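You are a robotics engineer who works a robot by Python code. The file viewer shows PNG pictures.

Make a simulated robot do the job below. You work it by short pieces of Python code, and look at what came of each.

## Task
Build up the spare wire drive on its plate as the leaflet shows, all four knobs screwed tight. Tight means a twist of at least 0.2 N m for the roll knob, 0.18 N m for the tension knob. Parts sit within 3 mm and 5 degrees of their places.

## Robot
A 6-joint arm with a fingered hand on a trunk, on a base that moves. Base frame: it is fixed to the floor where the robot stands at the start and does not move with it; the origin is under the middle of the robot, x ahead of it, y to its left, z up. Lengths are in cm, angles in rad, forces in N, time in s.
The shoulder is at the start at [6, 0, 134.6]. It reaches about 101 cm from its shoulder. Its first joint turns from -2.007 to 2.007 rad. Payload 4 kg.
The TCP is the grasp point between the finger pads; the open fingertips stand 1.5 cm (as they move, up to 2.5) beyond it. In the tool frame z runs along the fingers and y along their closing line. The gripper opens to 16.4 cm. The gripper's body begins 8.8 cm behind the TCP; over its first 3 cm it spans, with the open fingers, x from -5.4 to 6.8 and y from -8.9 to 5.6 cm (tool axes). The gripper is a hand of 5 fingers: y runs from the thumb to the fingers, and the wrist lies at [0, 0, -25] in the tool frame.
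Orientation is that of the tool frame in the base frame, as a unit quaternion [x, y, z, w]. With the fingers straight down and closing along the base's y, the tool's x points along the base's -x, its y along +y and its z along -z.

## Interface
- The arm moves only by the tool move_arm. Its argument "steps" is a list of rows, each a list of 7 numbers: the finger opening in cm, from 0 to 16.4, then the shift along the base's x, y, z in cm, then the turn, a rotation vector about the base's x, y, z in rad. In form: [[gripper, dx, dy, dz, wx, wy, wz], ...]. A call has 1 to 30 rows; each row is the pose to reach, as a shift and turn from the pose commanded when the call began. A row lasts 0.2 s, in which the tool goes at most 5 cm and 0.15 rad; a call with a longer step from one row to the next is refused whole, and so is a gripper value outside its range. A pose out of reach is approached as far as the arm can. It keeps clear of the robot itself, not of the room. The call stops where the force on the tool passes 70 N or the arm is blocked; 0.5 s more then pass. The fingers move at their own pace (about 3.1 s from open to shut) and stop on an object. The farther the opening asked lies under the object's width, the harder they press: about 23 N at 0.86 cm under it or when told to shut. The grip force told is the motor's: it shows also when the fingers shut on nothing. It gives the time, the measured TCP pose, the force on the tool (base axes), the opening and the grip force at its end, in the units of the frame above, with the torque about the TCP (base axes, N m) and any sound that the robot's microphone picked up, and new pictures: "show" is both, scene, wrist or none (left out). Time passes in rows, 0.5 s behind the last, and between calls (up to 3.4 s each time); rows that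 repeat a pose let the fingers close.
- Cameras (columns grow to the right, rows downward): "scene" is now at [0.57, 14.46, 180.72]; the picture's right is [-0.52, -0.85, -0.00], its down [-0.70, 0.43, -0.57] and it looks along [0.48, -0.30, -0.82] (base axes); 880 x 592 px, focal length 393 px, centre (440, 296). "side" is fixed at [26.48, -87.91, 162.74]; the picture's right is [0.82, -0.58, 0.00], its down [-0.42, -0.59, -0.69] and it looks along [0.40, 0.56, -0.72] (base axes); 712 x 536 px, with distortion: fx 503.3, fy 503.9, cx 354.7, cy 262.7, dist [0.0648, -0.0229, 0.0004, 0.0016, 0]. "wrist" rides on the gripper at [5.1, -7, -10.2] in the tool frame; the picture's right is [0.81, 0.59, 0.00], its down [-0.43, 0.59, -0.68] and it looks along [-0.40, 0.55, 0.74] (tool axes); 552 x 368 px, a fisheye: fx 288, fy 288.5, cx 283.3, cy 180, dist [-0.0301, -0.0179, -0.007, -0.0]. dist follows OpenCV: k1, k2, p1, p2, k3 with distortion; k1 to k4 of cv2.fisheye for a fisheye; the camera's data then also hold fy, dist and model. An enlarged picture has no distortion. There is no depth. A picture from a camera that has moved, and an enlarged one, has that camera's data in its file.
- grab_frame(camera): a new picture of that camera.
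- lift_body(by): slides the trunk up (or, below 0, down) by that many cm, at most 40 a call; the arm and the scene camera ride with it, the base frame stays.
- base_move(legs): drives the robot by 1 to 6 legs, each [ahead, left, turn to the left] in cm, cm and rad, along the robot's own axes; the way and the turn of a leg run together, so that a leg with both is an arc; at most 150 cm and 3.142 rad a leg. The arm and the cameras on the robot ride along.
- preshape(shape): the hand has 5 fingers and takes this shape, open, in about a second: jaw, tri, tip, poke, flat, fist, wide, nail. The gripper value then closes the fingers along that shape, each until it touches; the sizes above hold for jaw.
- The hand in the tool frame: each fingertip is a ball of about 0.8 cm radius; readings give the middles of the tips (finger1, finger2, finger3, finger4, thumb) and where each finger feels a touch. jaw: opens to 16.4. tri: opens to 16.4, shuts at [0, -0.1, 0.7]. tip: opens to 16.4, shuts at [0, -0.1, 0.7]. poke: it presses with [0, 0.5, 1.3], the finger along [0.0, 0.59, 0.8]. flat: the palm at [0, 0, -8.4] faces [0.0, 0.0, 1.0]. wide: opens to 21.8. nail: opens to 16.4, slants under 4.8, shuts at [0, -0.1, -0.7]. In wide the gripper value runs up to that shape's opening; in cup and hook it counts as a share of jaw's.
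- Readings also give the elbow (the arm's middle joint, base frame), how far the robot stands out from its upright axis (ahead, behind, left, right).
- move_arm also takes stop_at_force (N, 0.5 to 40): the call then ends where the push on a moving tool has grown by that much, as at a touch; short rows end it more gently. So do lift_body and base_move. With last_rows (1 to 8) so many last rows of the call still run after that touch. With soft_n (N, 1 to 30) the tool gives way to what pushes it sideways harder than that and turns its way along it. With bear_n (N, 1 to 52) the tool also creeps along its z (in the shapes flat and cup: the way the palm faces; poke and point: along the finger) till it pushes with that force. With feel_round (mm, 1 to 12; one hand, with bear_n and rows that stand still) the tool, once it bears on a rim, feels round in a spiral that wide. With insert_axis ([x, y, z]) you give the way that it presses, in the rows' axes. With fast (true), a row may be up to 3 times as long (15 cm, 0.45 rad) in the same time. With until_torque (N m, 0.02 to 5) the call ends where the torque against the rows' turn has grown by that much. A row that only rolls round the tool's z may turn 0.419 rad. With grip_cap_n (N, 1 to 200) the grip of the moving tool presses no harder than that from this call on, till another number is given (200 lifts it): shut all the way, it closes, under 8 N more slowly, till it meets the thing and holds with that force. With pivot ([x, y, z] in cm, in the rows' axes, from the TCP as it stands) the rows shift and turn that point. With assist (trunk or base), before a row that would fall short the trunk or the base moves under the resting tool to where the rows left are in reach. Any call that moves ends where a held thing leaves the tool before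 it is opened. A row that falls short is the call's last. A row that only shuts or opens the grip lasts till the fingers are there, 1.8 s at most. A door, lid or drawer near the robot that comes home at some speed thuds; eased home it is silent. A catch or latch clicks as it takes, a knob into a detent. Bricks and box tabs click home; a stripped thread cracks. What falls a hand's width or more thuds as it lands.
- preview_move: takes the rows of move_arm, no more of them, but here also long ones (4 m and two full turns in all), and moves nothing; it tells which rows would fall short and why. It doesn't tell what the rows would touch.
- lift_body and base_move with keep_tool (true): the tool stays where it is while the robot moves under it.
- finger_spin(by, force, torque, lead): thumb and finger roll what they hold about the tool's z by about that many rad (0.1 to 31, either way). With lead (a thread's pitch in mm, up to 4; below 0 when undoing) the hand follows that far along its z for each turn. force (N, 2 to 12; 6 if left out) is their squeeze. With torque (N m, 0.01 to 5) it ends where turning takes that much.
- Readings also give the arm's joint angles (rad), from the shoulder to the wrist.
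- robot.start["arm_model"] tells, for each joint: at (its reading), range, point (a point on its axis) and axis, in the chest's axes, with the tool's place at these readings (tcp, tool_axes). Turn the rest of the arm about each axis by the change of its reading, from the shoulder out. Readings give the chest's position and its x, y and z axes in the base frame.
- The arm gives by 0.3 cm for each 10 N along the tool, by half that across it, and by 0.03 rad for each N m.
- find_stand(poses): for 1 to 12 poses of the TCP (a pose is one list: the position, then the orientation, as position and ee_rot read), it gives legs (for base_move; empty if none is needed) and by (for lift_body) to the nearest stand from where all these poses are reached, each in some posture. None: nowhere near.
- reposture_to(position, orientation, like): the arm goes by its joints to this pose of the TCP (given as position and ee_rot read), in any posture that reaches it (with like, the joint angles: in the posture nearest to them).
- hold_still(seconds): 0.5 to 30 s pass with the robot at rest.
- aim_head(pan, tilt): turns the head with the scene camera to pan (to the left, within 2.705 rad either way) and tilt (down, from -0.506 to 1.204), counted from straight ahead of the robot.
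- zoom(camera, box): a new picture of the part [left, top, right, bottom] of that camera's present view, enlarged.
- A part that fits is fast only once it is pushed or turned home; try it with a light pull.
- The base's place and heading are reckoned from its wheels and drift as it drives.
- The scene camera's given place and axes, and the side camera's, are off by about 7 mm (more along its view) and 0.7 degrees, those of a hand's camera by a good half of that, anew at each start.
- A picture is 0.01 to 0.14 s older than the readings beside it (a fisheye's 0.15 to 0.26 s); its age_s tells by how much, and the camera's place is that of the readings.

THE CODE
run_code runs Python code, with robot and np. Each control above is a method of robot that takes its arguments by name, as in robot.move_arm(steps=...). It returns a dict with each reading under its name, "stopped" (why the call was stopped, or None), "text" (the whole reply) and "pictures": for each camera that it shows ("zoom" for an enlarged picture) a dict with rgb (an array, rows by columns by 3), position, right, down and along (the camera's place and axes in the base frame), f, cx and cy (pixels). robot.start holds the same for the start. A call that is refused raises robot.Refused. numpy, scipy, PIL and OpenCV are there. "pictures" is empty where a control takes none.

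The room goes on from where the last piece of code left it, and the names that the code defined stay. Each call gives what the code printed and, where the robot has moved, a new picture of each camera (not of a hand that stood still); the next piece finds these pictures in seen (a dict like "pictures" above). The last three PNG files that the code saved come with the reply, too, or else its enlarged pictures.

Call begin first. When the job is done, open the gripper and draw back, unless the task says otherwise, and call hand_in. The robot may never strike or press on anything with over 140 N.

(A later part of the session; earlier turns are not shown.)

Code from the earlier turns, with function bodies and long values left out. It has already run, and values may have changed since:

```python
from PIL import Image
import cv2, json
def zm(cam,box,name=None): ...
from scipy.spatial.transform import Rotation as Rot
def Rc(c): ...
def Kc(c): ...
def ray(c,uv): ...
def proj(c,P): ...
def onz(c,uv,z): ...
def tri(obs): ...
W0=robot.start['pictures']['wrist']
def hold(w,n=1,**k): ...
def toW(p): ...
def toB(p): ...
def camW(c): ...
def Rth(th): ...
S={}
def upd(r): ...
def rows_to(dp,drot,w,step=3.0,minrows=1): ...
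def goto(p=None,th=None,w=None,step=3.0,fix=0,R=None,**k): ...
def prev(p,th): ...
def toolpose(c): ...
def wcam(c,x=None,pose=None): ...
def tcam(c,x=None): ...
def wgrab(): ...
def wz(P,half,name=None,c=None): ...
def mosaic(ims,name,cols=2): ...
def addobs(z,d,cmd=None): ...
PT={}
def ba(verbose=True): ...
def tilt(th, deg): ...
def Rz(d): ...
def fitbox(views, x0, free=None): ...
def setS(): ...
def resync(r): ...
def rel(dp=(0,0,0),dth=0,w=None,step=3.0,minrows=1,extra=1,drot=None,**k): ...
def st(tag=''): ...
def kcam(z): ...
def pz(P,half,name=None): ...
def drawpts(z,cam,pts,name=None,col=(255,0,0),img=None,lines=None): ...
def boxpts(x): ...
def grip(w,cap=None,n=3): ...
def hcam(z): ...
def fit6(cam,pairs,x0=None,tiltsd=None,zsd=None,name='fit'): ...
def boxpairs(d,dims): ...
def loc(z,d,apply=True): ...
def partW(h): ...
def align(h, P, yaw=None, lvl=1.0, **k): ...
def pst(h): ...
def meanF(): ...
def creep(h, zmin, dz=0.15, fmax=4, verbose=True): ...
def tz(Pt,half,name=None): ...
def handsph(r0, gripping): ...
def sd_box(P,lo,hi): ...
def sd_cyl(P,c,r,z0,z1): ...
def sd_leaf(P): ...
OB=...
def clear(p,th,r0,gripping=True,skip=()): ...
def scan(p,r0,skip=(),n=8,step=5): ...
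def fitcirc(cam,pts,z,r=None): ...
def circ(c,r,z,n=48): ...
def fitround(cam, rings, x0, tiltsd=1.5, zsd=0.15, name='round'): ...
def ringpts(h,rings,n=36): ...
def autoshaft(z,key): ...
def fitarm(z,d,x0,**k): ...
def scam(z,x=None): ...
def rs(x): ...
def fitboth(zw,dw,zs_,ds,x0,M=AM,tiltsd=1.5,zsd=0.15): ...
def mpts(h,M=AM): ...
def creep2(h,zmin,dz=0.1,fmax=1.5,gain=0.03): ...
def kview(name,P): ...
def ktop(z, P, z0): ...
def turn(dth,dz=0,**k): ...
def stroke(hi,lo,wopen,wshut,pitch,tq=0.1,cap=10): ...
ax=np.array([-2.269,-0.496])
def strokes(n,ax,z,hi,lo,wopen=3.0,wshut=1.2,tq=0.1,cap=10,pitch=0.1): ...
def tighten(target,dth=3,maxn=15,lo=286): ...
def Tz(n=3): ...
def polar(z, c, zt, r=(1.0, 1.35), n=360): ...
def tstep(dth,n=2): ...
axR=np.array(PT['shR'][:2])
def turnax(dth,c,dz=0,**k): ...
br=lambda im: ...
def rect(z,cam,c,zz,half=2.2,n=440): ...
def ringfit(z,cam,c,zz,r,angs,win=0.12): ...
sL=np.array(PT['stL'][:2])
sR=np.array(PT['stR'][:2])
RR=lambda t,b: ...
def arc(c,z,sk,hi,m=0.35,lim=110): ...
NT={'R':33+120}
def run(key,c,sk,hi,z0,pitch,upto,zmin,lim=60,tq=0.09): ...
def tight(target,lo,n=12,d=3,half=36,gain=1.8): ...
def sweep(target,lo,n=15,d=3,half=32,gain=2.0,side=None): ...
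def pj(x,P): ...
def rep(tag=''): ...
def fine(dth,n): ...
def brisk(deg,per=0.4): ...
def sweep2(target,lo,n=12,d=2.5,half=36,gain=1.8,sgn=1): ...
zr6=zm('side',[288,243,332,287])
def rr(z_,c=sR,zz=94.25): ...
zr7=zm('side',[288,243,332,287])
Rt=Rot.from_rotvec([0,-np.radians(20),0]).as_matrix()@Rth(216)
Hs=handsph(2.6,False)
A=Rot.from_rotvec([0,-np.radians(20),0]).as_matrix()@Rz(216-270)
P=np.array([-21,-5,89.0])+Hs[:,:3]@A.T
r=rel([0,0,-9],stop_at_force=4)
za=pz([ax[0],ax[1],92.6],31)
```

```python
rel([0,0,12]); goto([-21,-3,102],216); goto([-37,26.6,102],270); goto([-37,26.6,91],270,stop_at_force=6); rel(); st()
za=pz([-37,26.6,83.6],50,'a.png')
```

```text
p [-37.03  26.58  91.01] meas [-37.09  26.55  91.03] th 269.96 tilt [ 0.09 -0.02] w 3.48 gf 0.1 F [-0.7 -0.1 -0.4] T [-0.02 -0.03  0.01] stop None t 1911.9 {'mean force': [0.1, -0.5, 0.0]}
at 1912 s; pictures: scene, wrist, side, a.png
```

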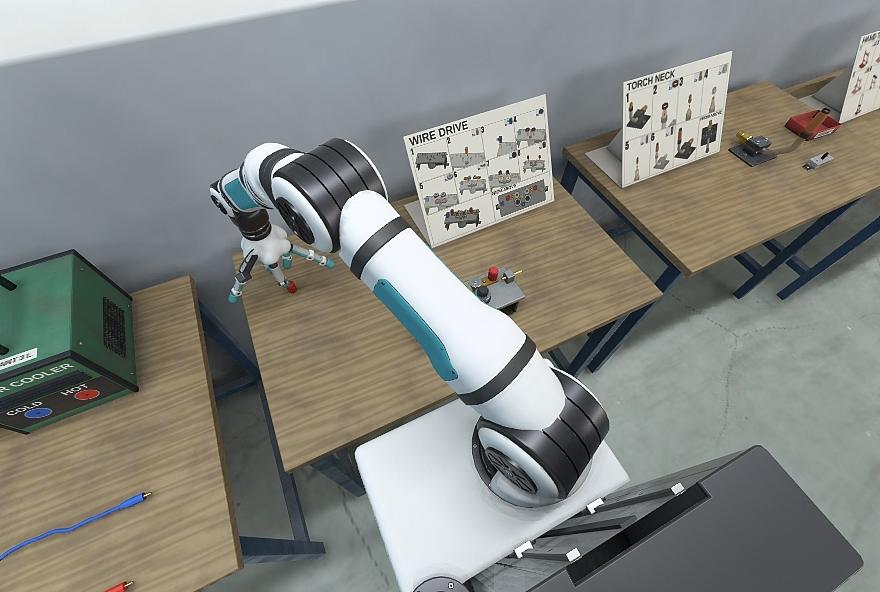

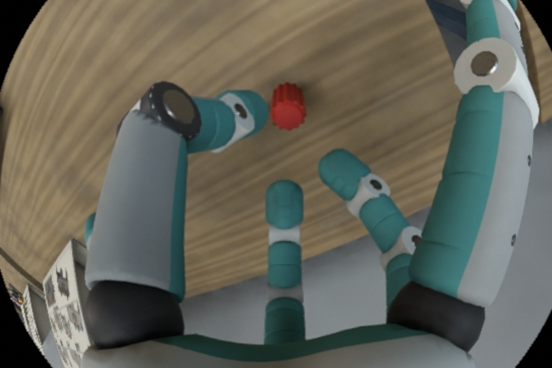

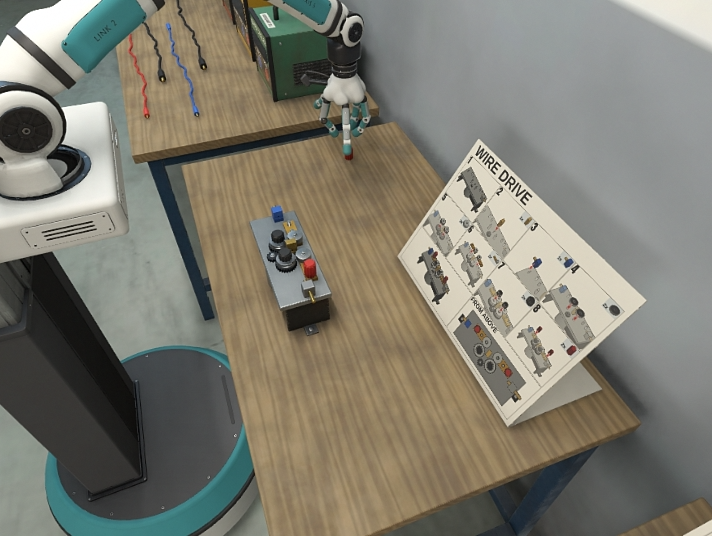

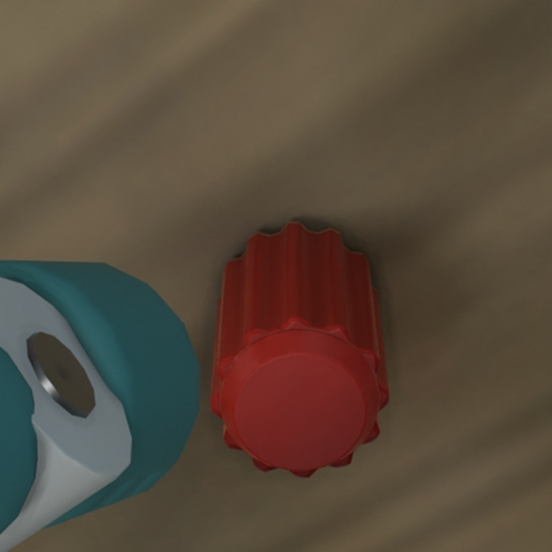

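```python
top=[(300,354),(335,362),(358,384),(366,412),(358,443),(335,464),(300,471),(265,463),(242,440),(235,410),(244,381),(268,361)]
bot=[(229,262),(259,234),(295,222),(333,230),(361,254)]
k=fitround(za['K'],RR(top,bot),[-37,27,82.3,0,0],tiltsd=0.2,zsd=0.15)
goto([k[0],k[1],88],270); rel()
za=pz([k[0],k[1],84],40,'a.png'); drawpts(za,za['K'],ringpts(k,[(0.85,3.22),(1.16,0)]),'a.png');
```

```text
round [-36.775  27.447  82.048   0.106  -0.092] sd [0.016 0.021 0.051 0.158 0.157] res [ 0.01  0.03 -0.07 -0.11  0.1   0.15 -0.11  0.   -0.09 -0.1   0.11  0.11 -0.08 -0.13  0.16  0.03 -0.24]
at 1914 s; pictures: scene, wrist, side, a.png
```

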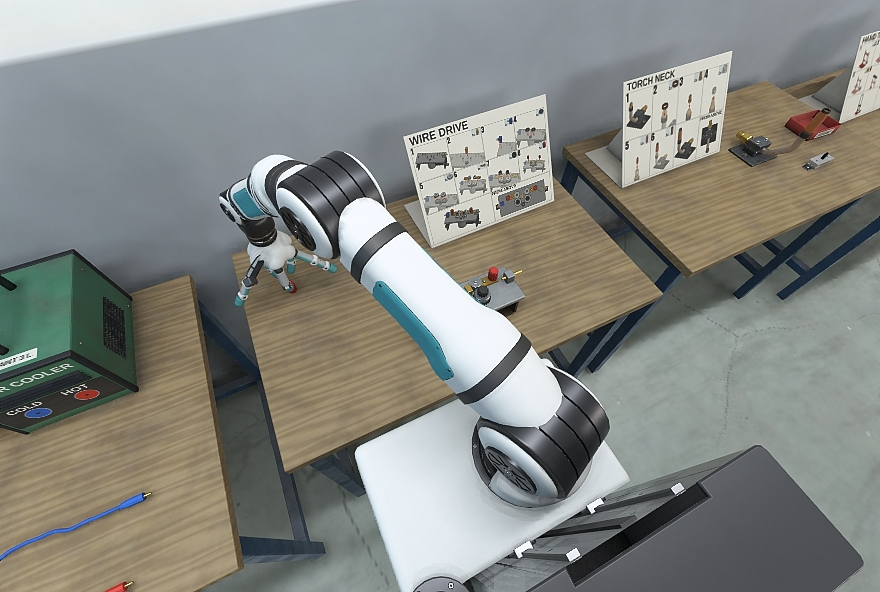

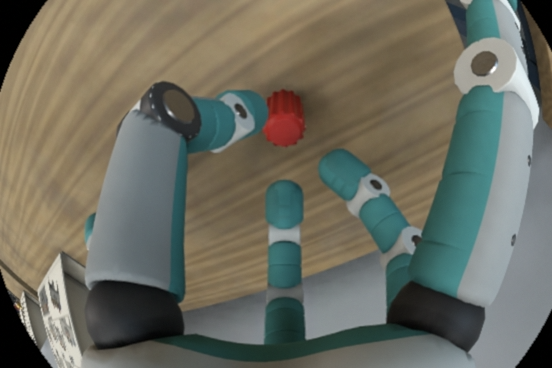

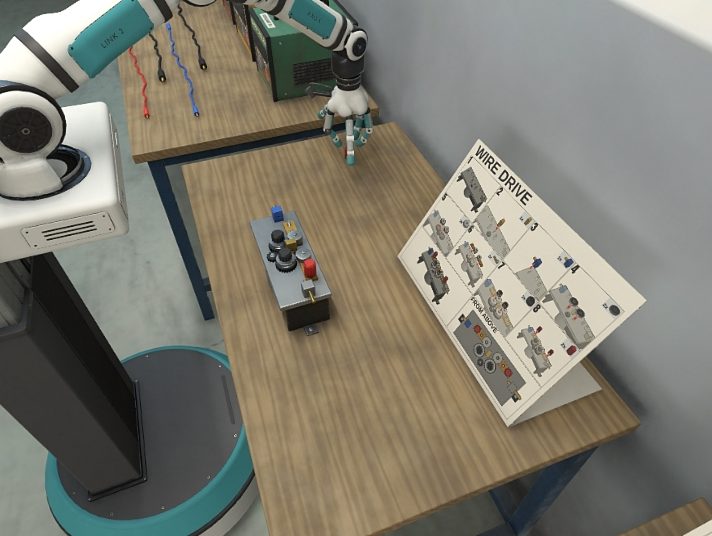

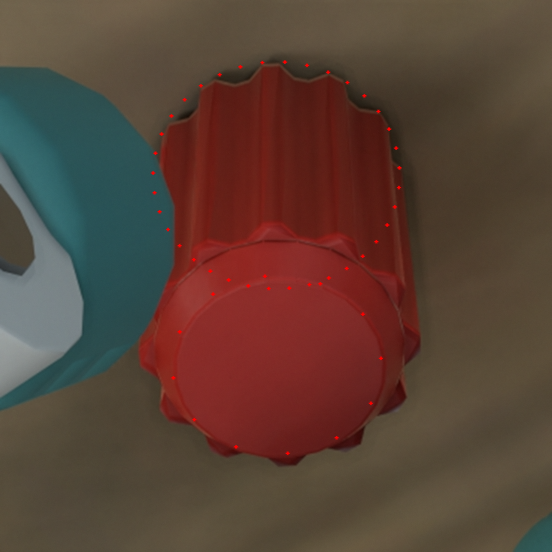

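```python
goto([k[0]-0.01,k[1]+0.02,85.05],270,stop_at_force=3); rel(); st()
za=tz([0,0,1.2],44,'a.png')
drawpts(za,hcam(za),ringpts(np.array([0,0,-2.96,0,0,0]),[(0.85,3.22),(1.16,0)]),'a.png');
```

```text
p [-36.78  27.48  85.04] meas [-36.74  27.51  85.04] th 270.00 tilt [-0.04  0.03] w 3.48 gf 0.0 F [-0.8  0.1 -0.4] T [-0.02 -0.01 -0.01] stop None t 1916.3 {'mean force': [-0.7, -0.2, -0.2]}
at 1917 s; pictures: scene, wrist, side, a.png
```

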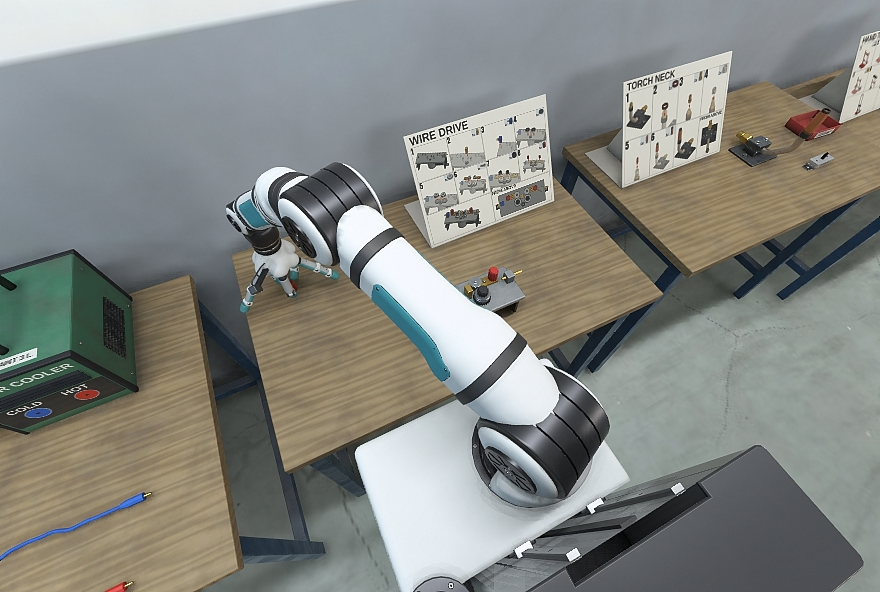

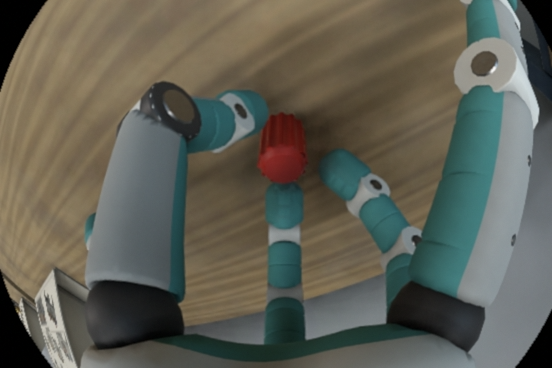

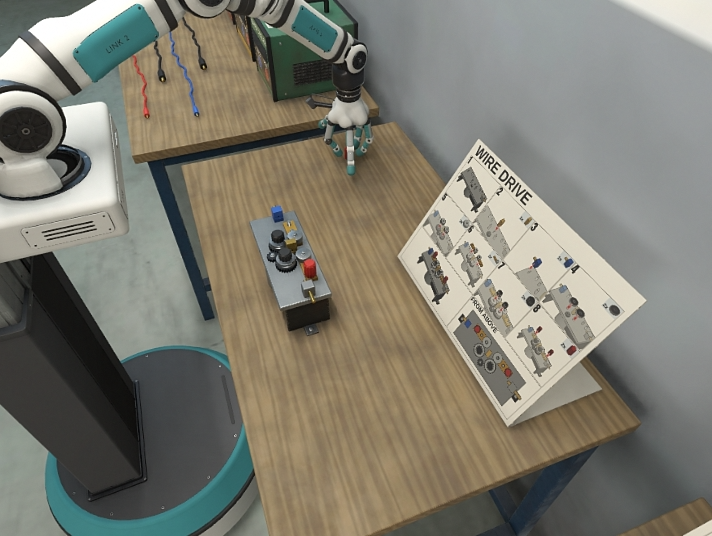

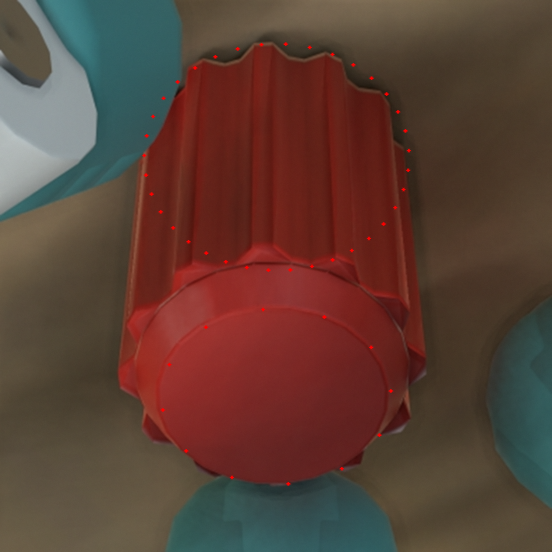

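```python
grip(1.0,cap=10,n=5); st()
rel([0,0,2.4],step=0.8); goto([None,None,103]); OB.pop('redL',None)
goto([-20,8,103],270); goto([sL[0],sL[1],103],155); rel(); st(); print(S['r']['joint angles'],S['r']["joints allow a turn about the tool's z of"])
za=tz([0,0,1.2],44,'a.png')
for zz in(95.0,94.6,94.35): print(zz,' '.join('%d:%.1f%s'%(th,*min(clear([sL[0],sL[1],zz],th,2.15,True,('stL',))[0],clear([sL[0],sL[1],zz],th,2.15,False,('stL',))[0],clear([sL[0],sL[1],zz],th,1.7,True,('stL',))[0])) for th in range(95,185,5)))
```

```text
p [-36.78  27.48  85.04] meas [-36.74  27.51  85.04] th 270.00 tilt [-0.04  0.03] w 1.9 gf 9.6 F [1.  0.2 0.1] T [ 0.02  0.01 -0.01] stop None t 1918.9 {'mean force': [0.0, -0.2, 0.1], 'touch': [None, [0.66, 0.78, 0.63], [-0.7, 0.87, 0.64], None, [0.01, -1.07, 0.62]]}
 p [ -6.91   2.99 103.04] meas [ -6.87   2.96 103.09] th 154.96 tilt [0.05 0.04] w 1.81 gf 10.1 F [-0.  -0.3 -1.9] T [ 0.01 -0.02  0.02] stop None t 1928.3 {'mean force': [0.1, -0.2, 0.2], 'touch': [None, [0.7, 0.82, 0.69], [-0.83, 0.84, 0.62], None, [0.03, -1.14, 0.57]]}
[0.119, 0.143, 0.0, 2.278, 0.0, 0.717, 1.883] [1.047, -4.887]
95.0 95:1.0blue 100:1.1blue 105:1.2kL 110:1.2kL 115:1.2kL 120:1.3kL 125:1.4kL 130:1.5kL 135:1.6aL 140:1.5blue 145:1.4blue 150:1.3blue 155:1.1blue 160:1.0blue 165:0.8blue 170:0.7blue 175:0.6blue 180:0.5blue
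94.6 95:0.8blue 100:0.9blue 105:0.9kL 110:0.9kL 115:1.0kL 120:1.1kL 125:1.2kL 130:1.3aL 135:1.2aL 140:1.2aL 145:1.2aL 150:1.1blue 155:0.9blue 160:0.8blue 165:0.6blue 170:0.4blue 175:0.3blue 180:0.2blue
94.35 95:0.7blue 100:0.8kL 105:0.8kL 110:0.8kL 115:0.8kL 120:0.9kL 125:1.0kL 130:1.1aL 135:1.0aL 140:1.0aL 145:1.0aL 150:1.0aL 155:0.8blue 160:0.7blue 165:0.5blue 170:0.3blue 175:0.1blue 180:0.0blue
at 1929 s; pictures: scene, wrist, side, a.png
```

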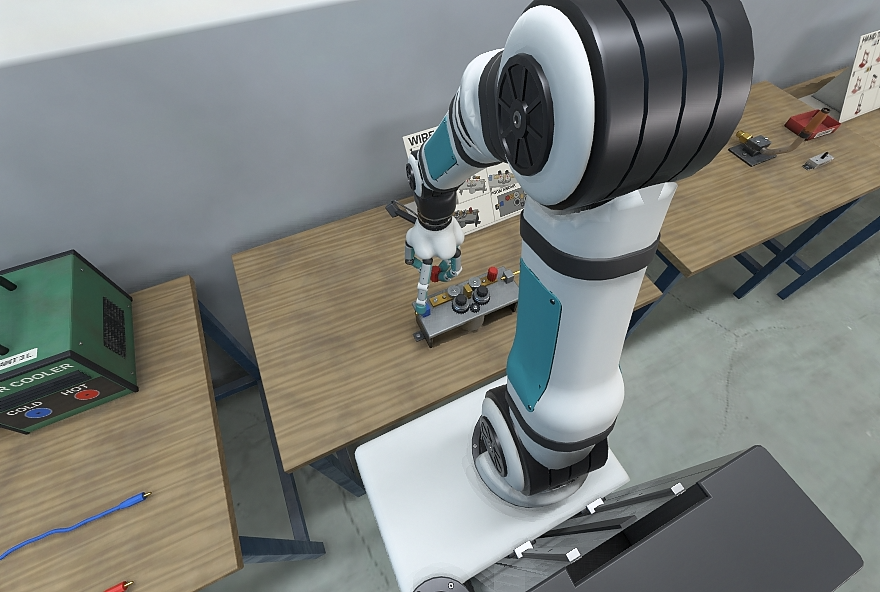

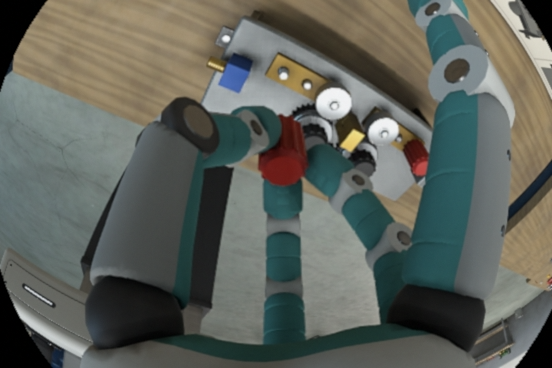

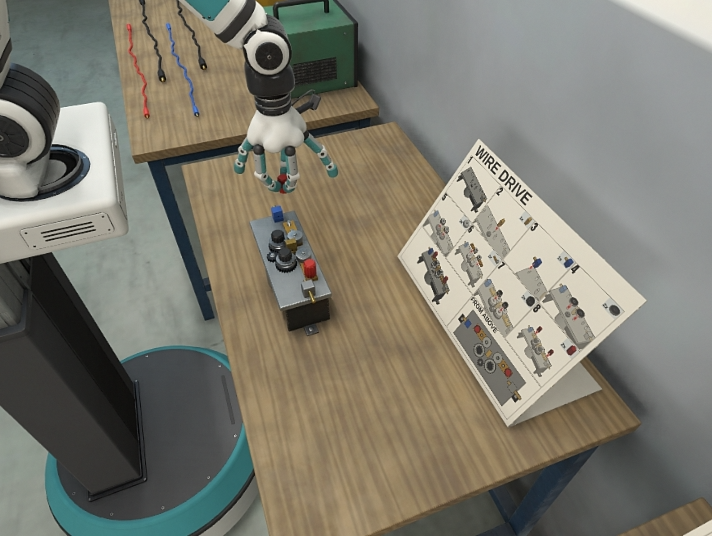

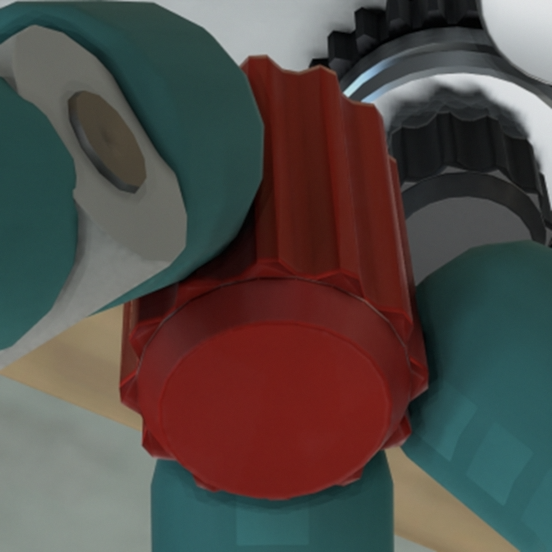

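```python
top=[(275,322),(327,330),(369,358),(390,404),(382,444),(342,483),(277,499),(213,485),(172,447),(160,406),(177,359),(222,330)]
bot=[(257,55),(325,68),(375,104)]
hl=fitround(hcam(za),RR(top,bot),[0,0,-2.9,0,0],tiltsd=3,zsd=0.05)
drawpts(za,hcam(za),ringpts(hl,[(0.85,3.22),(1.16,0)]),'a.png')
align(hl,[sL[0],sL[1],94.8],lvl=0.8,stop_at_force=5); rel(); st()
zb=pz([sL[0],sL[1],92.2],50,'b.png')
drawpts(zb,zb['K'],np.r_[np.array([PT[k] for k in PT]),circ(sL,0.4,92.1,12)],'b.png')
print({k:proj(zb['K'],PT[k]).round(0) for k in ('stL','pvL')})
```

```text
round [ 0.093  0.006 -2.832 -0.154 -1.342] sd [0.017 0.028 0.03  0.382 0.308] res [-0.08 -0.   -0.05 -0.02  0.1   0.19  0.1  -0.   -0.17 -0.03  0.24  0.12  0.2  -0.06 -0.09]
 p [-6.94  3.07 97.62] meas [-6.94  3.1  97.61] th 155.01 tilt [0.56 0.88] w 1.69 gf 10.0 F [0.7 0.8 0. ] T [ 0.01  0.02 -0.01] stop None t 1931.9 {'mean force': [-0.3, 0.4, 0.2], 'touch': [None, [0.65, 0.71, 0.67], [-0.77, 0.79, 0.57], None, [0.04, -1.14, 0.73]]}
{'stL': array([276., 294.]), 'pvL': array([428., 350.])}
at 1932 s; pictures: scene, wrist, side, a.png, b.png
```

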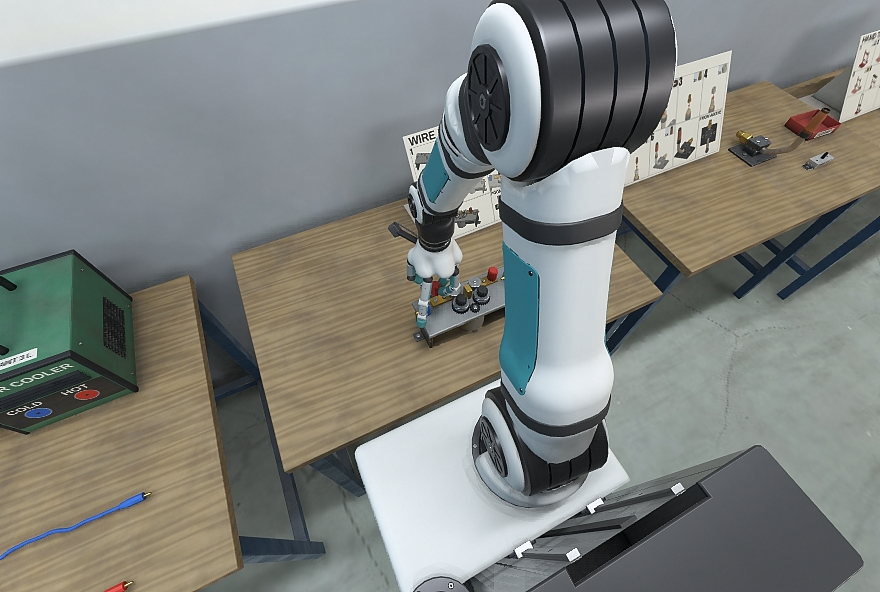

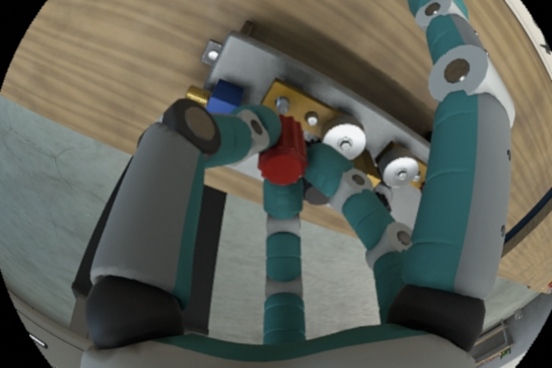

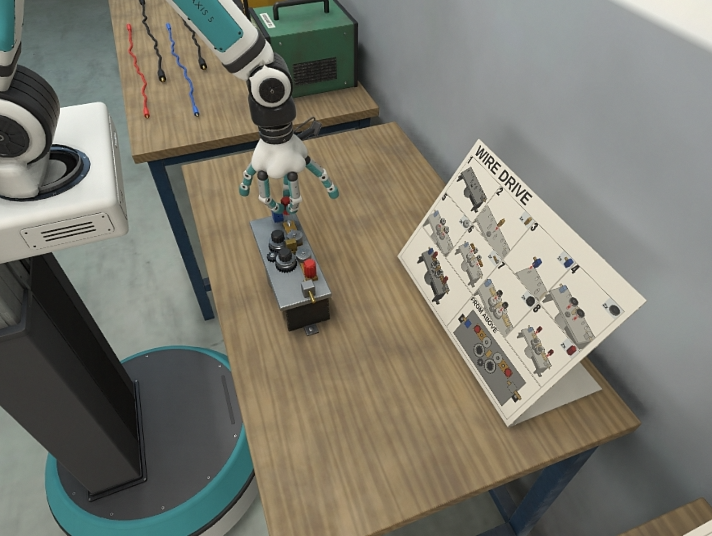

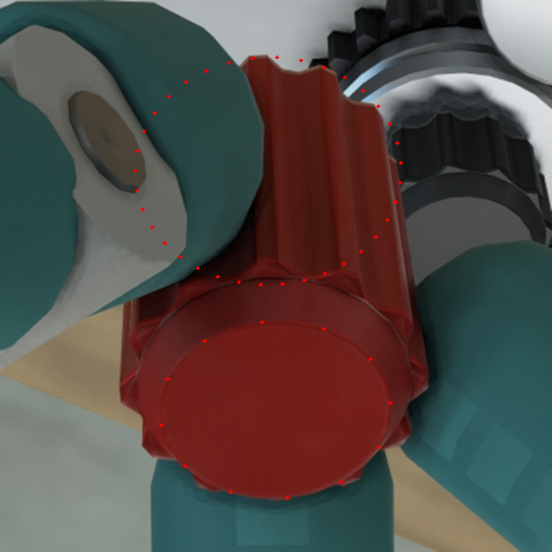

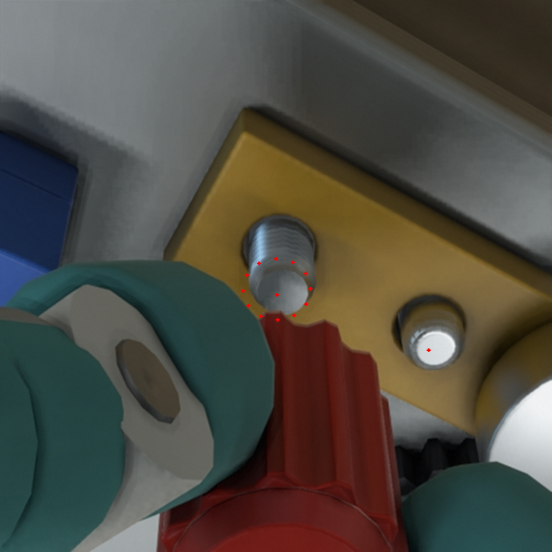

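```python
loc(zb,{'stL':(282,290),'pvL':(435,347)})
align(hl,[sL[0],sL[1],92.9],lvl=0.0,stop_at_force=4); turnax(8,sL); rel()
zs=zm('side',[268,198,312,242],'a.png'); pw,Rw=partW(hl); print(pw)
drawpts(zs,scam(zs),np.r_[[PT['stL'],PT['pvL']],circ(pw,1.16,pw[2])],'a.png')
align(hl,[sL[0],sL[1],92.6],lvl=0.0)
print(creep2(hl,91.5,dz=0.08,fmax=2.6))
zs=zm('side',[268,198,312,242],'b.png'); pw,Rw=partW(hl)
drawpts(zs,scam(zs),np.r_[circ(sL,1.16,91.82),circ(sL,0.85,95.04,24)],'b.png');
```

```text
loc dp [-0.029 -0.087 -0.026] deg [-0.015  0.032  0.006] rms 0.56
[-6.936  3.022 92.909]
part [-6.94  3.03 92.53] F [ 0.   0.1 -0.4] T [ 0.03 -0.01 -0.01] w 1.82  
part [-6.95  3.03 92.45] F [ 0.5  0.1 -0.5] T [ 0.03 -0.   -0.02] w 1.79  
part [-6.96  3.03 92.37] F [ 0.   0.  -0.2] T [-0.04 -0.    0.01] w 1.79  
part [-6.96  3.03 92.3 ] F [ 0.3 -0.2 -0.2] T [0.   0.02 0.01] w 1.79  
part [-6.95  3.03 92.24] F [ 0.  -0.2  0.1] T [-0.03 -0.01  0.03] w 1.79  
part [-6.95  3.03 92.15] F [ 0.1 -0.2 -0.2] T [ 0.01 -0.02 -0.01] w 1.85  
part [-6.94  3.03 92.07] F [-0.2 -0.2 -0.2] T [-0.03 -0.01 -0.02] w 1.85  
part [-6.94  3.03 91.99] F [ 0.6 -0.1 -0.3] T [-0.01  0.02  0.  ] w 1.85  
part [-6.93  3.04 91.92] F [ 1.2 -0.1 -1.1] T [-0.01 -0.01  0.02] w 1.79  
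part [-6.88  3.04 91.84] F [ 0.6 -1.1  1.4] T [-0.02 -0.06  0.  ] w 1.81  
part [-6.87  3.01 91.76] F [ 0.3 -0.   2. ] T [ 0.01 -0.02  0.  ] w 1.81  
part [-6.87  3.01 91.68] F [-0.1 -1.   4.2] T [0.04 0.   0.02] w 1.81  
True
at 1949 s; pictures: scene, wrist, side, a.png, b.png
```

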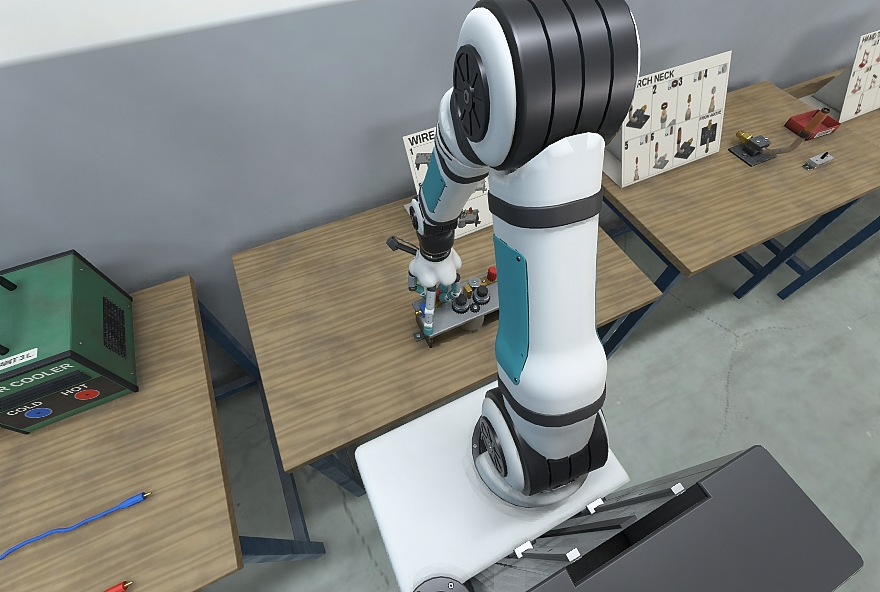

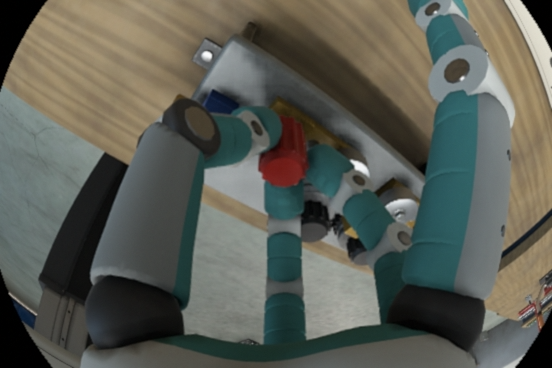

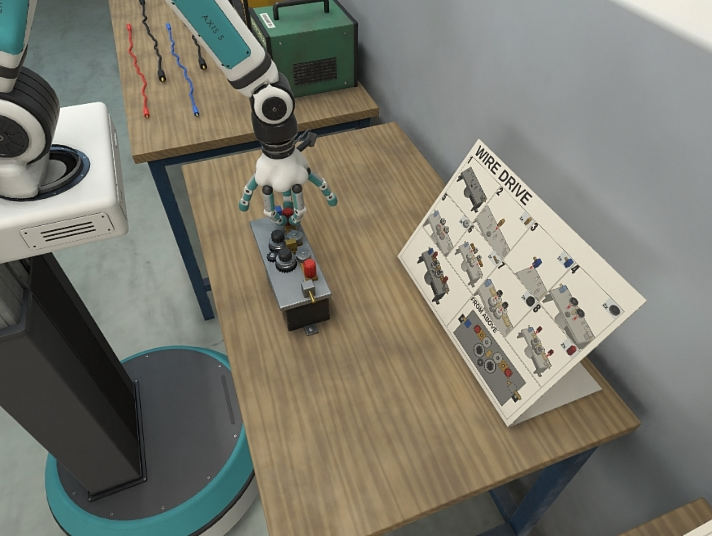

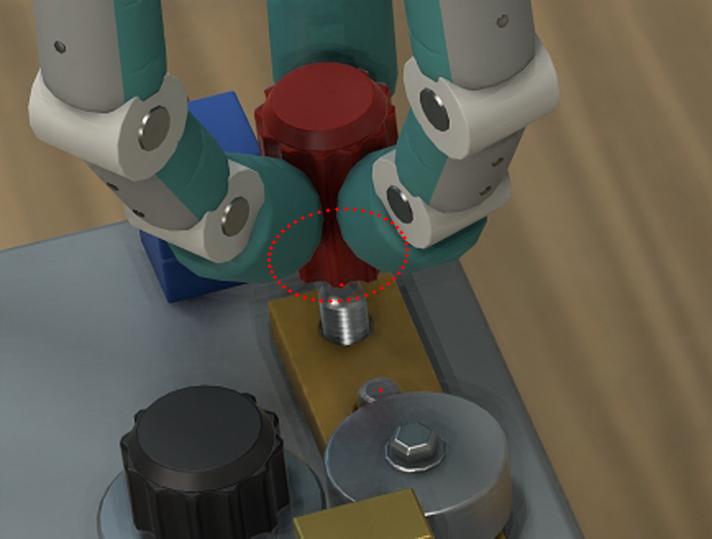

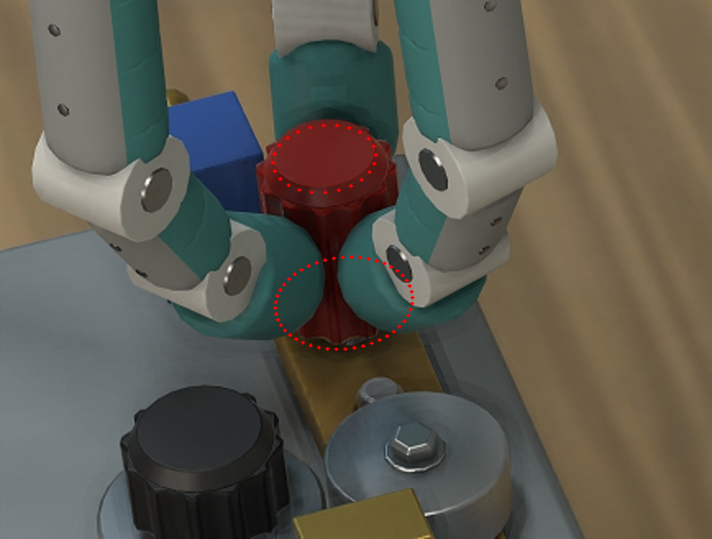

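```python
c=partW(hl)[0]
for i in range(5):
    r=turnax(-11,c); print('th %.0f'%S['th'],'F',meanF().round(1),'T',S['T'].round(2),'w',S['w'],r.get('heard',''),r['stopped'] or '',[t is not None for t in r['touch']])
    if abs(S['T'][2])>0.12: break
zs1=zm('side',[268,198,312,242],'b.png')
for i in range(6):
    r=rel([0,0,0.07],extra=4); print('pull z %.2f'%S['p'][2],meanF().round(1),S['w'])
    if meanF()[2]<-2: break
zs=zm('side',[268,198,312,242],'a.png')
```

```text
th 152 F [-0.2 -1.   2.8] T [ 0.02 -0.    0.04] w 1.81   [False, True, True, False, True]
th 141 F [ 0.3 -0.4  2.2] T [-0.01 -0.    0.02] w 1.74   [False, True, True, False, True]
th 130 F [-0.6 -0.8  2.7] T [-0.01 -0.02  0.04] w 1.77   [False, True, True, False, True]
th 119 F [-0.3 -1.   2.4] T [-0.01  0.04  0.04] w 1.77   [False, True, True, False, True]
th 108 F [ 0.2 -1.2  2.2] T [0.01 0.   0.02] w 1.77   [False, True, True, False, True]
pull z 94.65 [ 0.1 -0.   2.1] 1.78
pull z 94.71 [0.4 0.8 0.1] 1.84
pull z 94.77 [0.3 0.5 0.2] 1.77
pull z 94.84 [-0.2 -1.1 -2.6] 1.77
at 1959 s; pictures: scene, wrist, side, b.png, a.png
```

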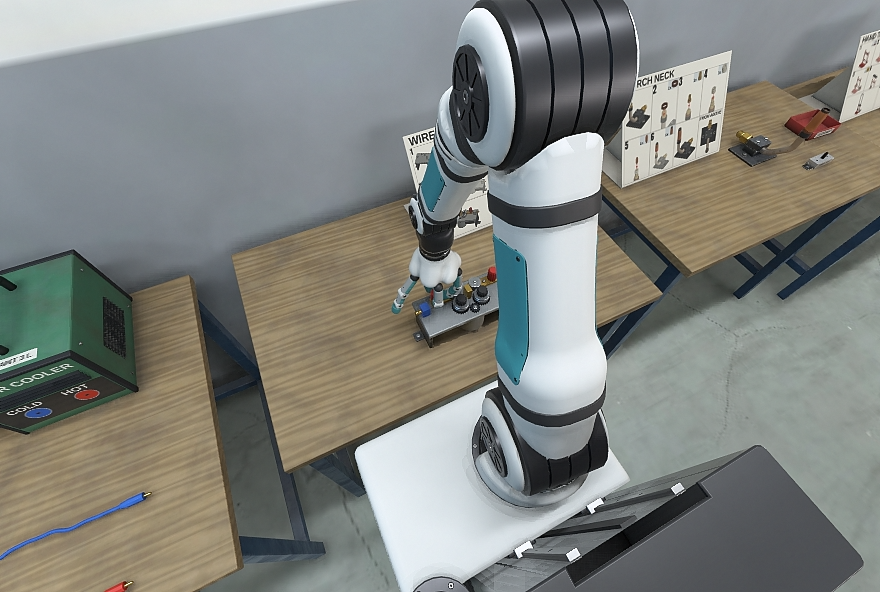

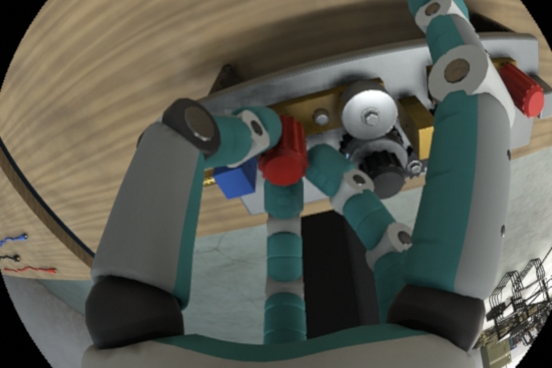

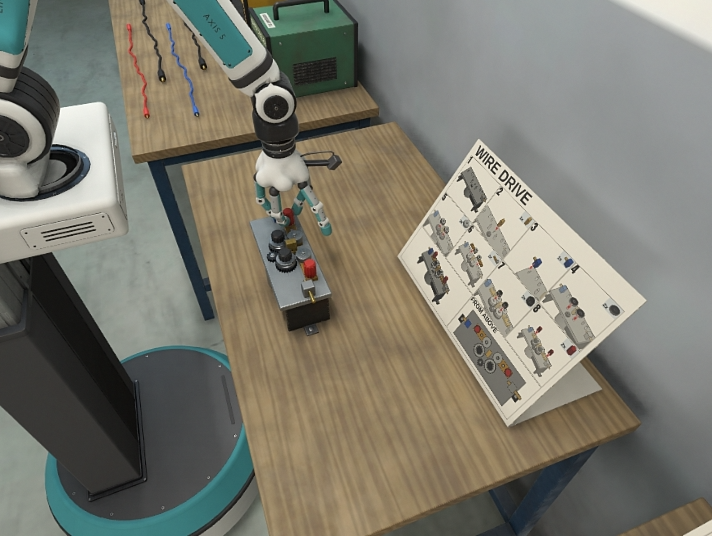

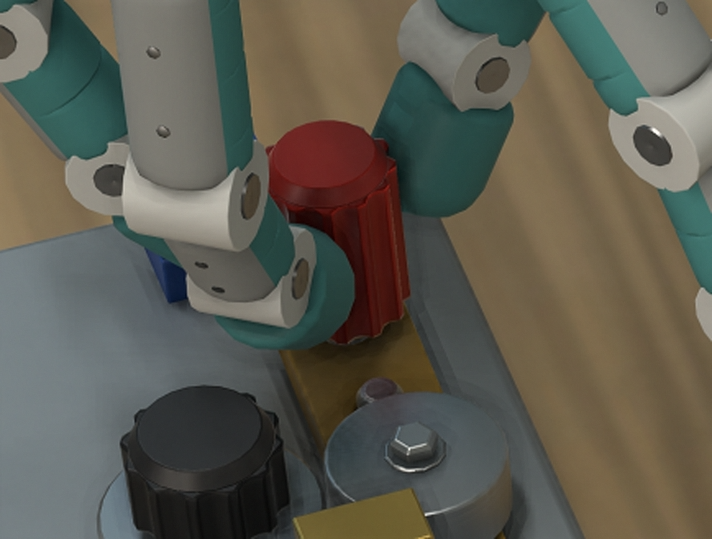

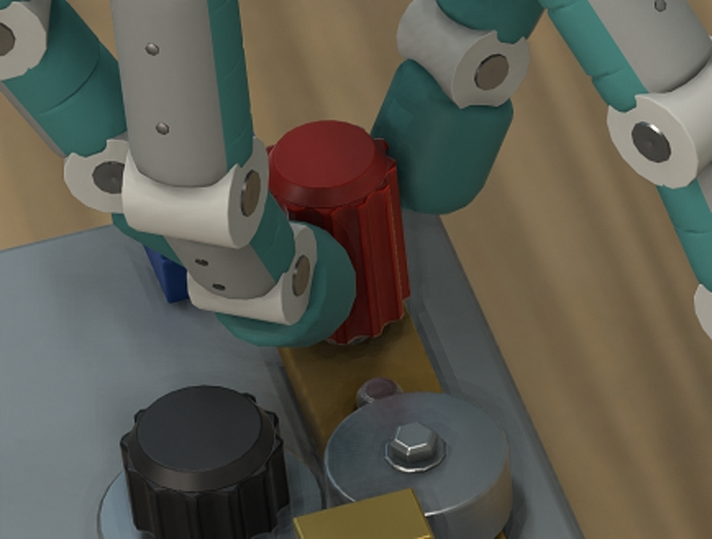

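```python
rel([0,0,-0.1]); grip(2.7,n=3); sL2=np.array([-6.91,3.0]); NT['L']=55
def runL(upto,tq=0.08):
    while NT['L']<upto:
        z=max(94.9-0.12*NT['L']/360,94.35)
        t=strokes(1,sL2,z,163,103,wopen=2.7,wshut=1.0,pitch=0.125,tq=tq)
        NT['L']+=163-(S['th'] if t else 103)
        if t: return t
s=runL(1370); print(s,NT)
if not s: goto([sL2[0],sL2[1],None],150,stop_at_force=6); rel()
zl0=zm('side',[268,198,312,242],'a.png')
```

```text
z 94.85 meas [-6.99  2.96 94.82] turned 60 w 1.71 1.67 gf 6.9 F0 [ 0.3 -0.2  0.4] F1 [0.5 0.7 0.2] Tz 0.02  
z 94.80 meas [-6.84  3.08 94.69] turned 60 w 1.9 1.91 gf 10.1 F0 [ 0.1 -0.1  0.1] F1 [-0.8 -1.4 -0.2] Tz 0.03  
z 94.83 meas [-6.89  2.99 94.84] turned 60 w 2.14 1.95 gf 10.0 F0 [-0.3 -0.6  0.1] F1 [ 0.1  0.2 -0.1] Tz 0.03  
z 94.83 meas [-6.94  2.99 94.88] turned 60 w 2.03 1.96 gf 10.0 F0 [-0.2 -0.2  0. ] F1 [-0.   2.2  0.1] Tz 0.0  
z 94.78 meas [-6.96  2.99 94.76] turned 60 w 1.86 1.86 gf 7.1 F0 [ 0.1 -0.6  0.3] F1 [-0.3 -0.3 -0.2] Tz 0.04  
z 94.76 meas [-6.92  3.14 94.75] turned 60 w 1.84 1.87 gf 9.3 F0 [-0.1 -0.3  0.3] F1 [ 0.3  0.4 -0.1] Tz 0.0  
z 94.77 meas [-6.96  2.95 94.81] turned 60 w 1.85 1.89 gf 9.6 F0 [-0.1  0.   0.1] F1 [-0.3 -0.4  0.6] Tz 0.0  
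z 94.75 meas [-6.89  3.08 94.83] turned 60 w 1.88 1.88 gf 10.3 F0 [-0.4  0.5  0. ] F1 [ 0.8  1.  -0.2] Tz 0.01  
z 94.67 meas [-6.89  3.05 94.6 ] turned 60 w 1.92 1.91 gf 10.2 F0 [-0.1 -0.5  0.1] F1 [-0.1  0.  -0.1] Tz -0.01  
z 94.66 meas [-6.94  2.91 94.66] turned 60 w 2.02 2.02 gf 9.8 F0 [-0.1 -0.2  0.2] F1 [-1.6  1.9  0.1] Tz 0.02  
z 94.61 meas [-6.86  3.04 94.53] turned 60 w 1.94 1.91 gf 6.7 F0 [ 0.  -0.2  0. ] F1 [0.6 0.4 0.5] Tz 0.0  
z 94.65 meas [-6.88  3.1  94.64] turned 60 w 1.99 2.02 gf 10.6 F0 [0.4 0.  0.3] F1 [1.  1.2 0.1] Tz 0.03  
z 94.62 meas [-6.92  3.08 94.65] turned 60 w 1.85 1.82 gf 7.1 F0 [-0.3  0.5  0.1] F1 [-1.   1.5  0.3] Tz 0.02  
z 94.63 meas [-6.98  3.01 94.67] turned 60 w 2.01 1.97 gf 10.0 F0 [ 0.3 -0.   0.1] F1 [ 0.7  1.9 -0.2] Tz 0.06  
z 94.58 meas [-6.94  3.04 94.52] turned 60 w 1.91 1.94 gf 10.2 F0 [0.2 0.2 0.2] F1 [-1.2  0.8 -0.7] Tz 0.01  
z 94.56 meas [-6.99  2.89 94.45] turned 60 w 2.0 1.98 gf 9.6 F0 [-0.   0.3  0.1] F1 [-1.4 -2.3 -0.4] Tz 0.01  
z 94.55 meas [-6.9   2.94 94.57] turned 60 w 1.89 1.97 gf 6.7 F0 [0.8 0.1 0.3] F1 [ 0.4  0.9 -0.2] Tz 0.03  
z 94.50 meas [-6.98  2.95 94.48] turned 60 w 2.01 2.07 gf 9.5 F0 [0.4 0.2 0.2] F1 [0.3 0.2 0. ] Tz 0.01  
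z 94.53 meas [-6.88  3.   94.53] turned 60 w 1.88 1.93 gf 10.5 F0 [ 0.2 -0.   0.3] F1 [-1.2 -2.  -0.7] Tz 0.04  
z 94.43 meas [-6.87  3.04 94.36] turned 60 w 2.18 2.13 gf 8.6 F0 [ 0.4 -0.9  0.3] F1 [-0.3 -0.9  0. ] Tz 0.03  
z 94.47 meas [-6.87  3.04 94.45] turned 60 w 1.85 1.8 gf 9.4 F0 [ 0.2 -0.7  0.2] F1 [-1.5 -2.2 -0.1] Tz 0.04  
z 94.44 meas [-6.89  3.11 94.46] turned 60 w 2.02 2.07 gf 9.9 F0 [-0.2 -0.1  0. ] F1 [ 0.4  0.6 -0.4] Tz 0.03  
None {'R': np.float64(1620.4624580784127), 'L': 1375}
at 2133 s; pictures: scene, wrist, side, a.png
```

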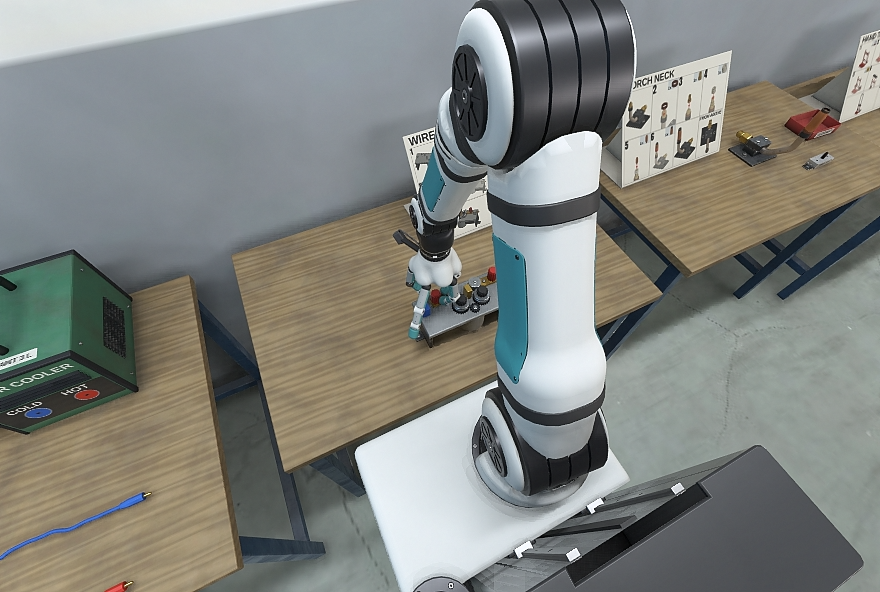

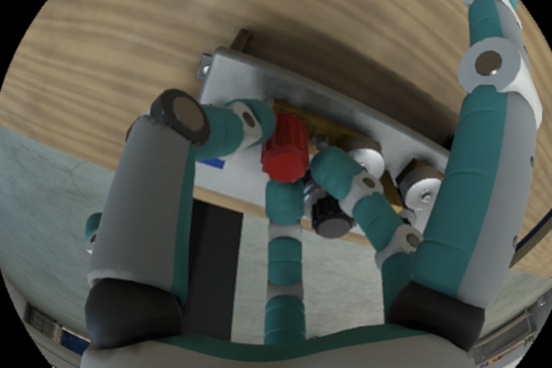

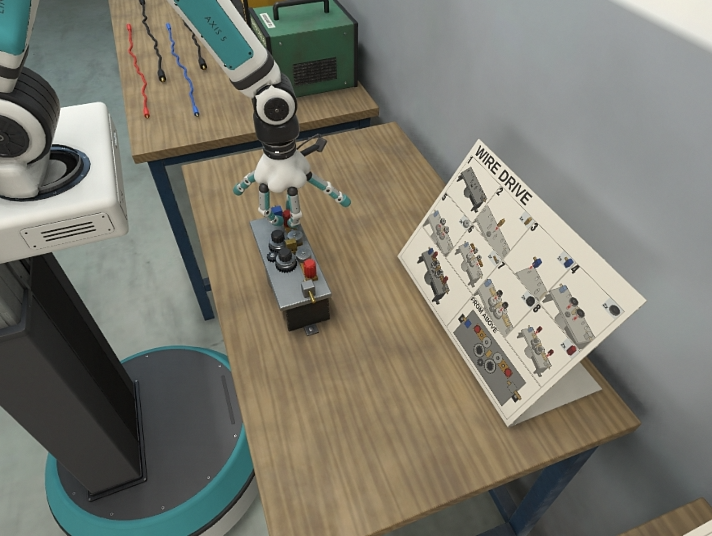

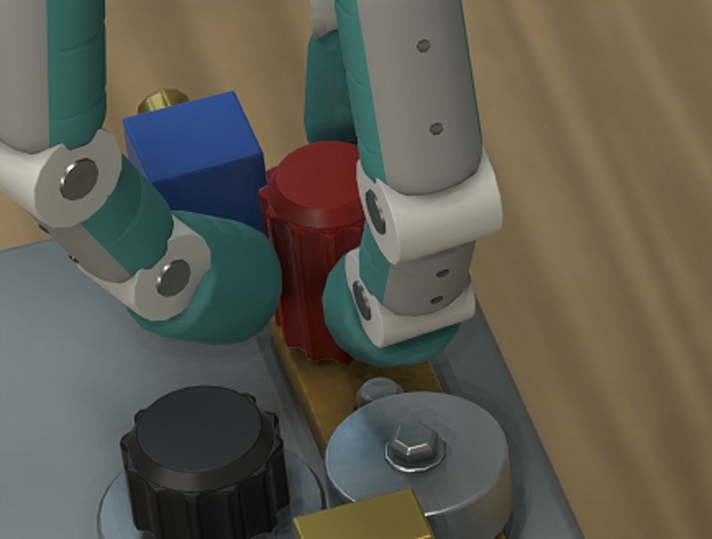

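```python
goto([sL2[0],sL2[1],94.3],163,stop_at_force=5); grip(0.7,cap=23,n=6); st()
t=sweep2(0.3,102,n=15,d=4)
```

```text
p [-6.89  2.99 94.3 ] meas [-6.93  2.91 94.28] th 162.97 tilt [-0.07 -0.02] w 2.03 gf 23.5 F [-0.6 -0.4  0.3] T [ 0.02 -0.03 -0.02] stop None t 2136.1 {'mean force': [-0.3, -0.4, 0.2], 'touch': [None, [0.71, 1.05, 0.58], [-0.73, 0.9, 0.59], None, [-0.06, -1.07, 0.57]]}
th 159.0 T 0.01 F [-0.1 -0.2  0.1] w 2.02 gf 22.6  
th 155.0 T 0.00 F [-1.  -2.1 -0.1] w 1.98 gf 23.5  
th 151.1 T 0.03 F [-0.1 -1.  -0. ] w 1.98 gf 15.5  
th 147.1 T 0.01 F [0.3 0.8 0.1] w 1.98 gf 16.7  
th 143.1 T 0.00 F [-0.8  1.1 -0.1] w 1.98 gf 22.7  
th 139.1 T 0.00 F [-0.5 -1.2  0.1] w 1.98 gf 22.7  
th 135.1 T 0.03 F [ 0.1 -0.3  0.1] w 1.98 gf 23.2  
th 131.0 T 0.01 F [-0.1  0.8  0. ] w 1.98 gf 22.7  
th 127.1 T 0.04 F [0.8 1.  0.2] w 1.93 gf 16.1  
th 123.0 T 0.04 F [-0.4 -1.1 -0.1] w 1.93 gf 16.2  
th 119.0 T 0.03 F [-0.4 -0.4  0.1] w 1.97 gf 16.0  
th 115.0 T 0.03 F [-0.3  0.1 -0.3] w 1.91 gf 16.2  
th 111.1 T 0.02 F [-0.7 -0.9  0.1] w 1.97 gf 16.2  
th 107.0 T 0.00 F [ 0.7 -0.1 -0.3] w 2.08 gf 16.2  
th 103.1 T 0.03 F [-1.1 -0.8  0.4] w 2.05 gf 15.7
at 2172 s; pictures: scene, wrist, side, a.png
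```

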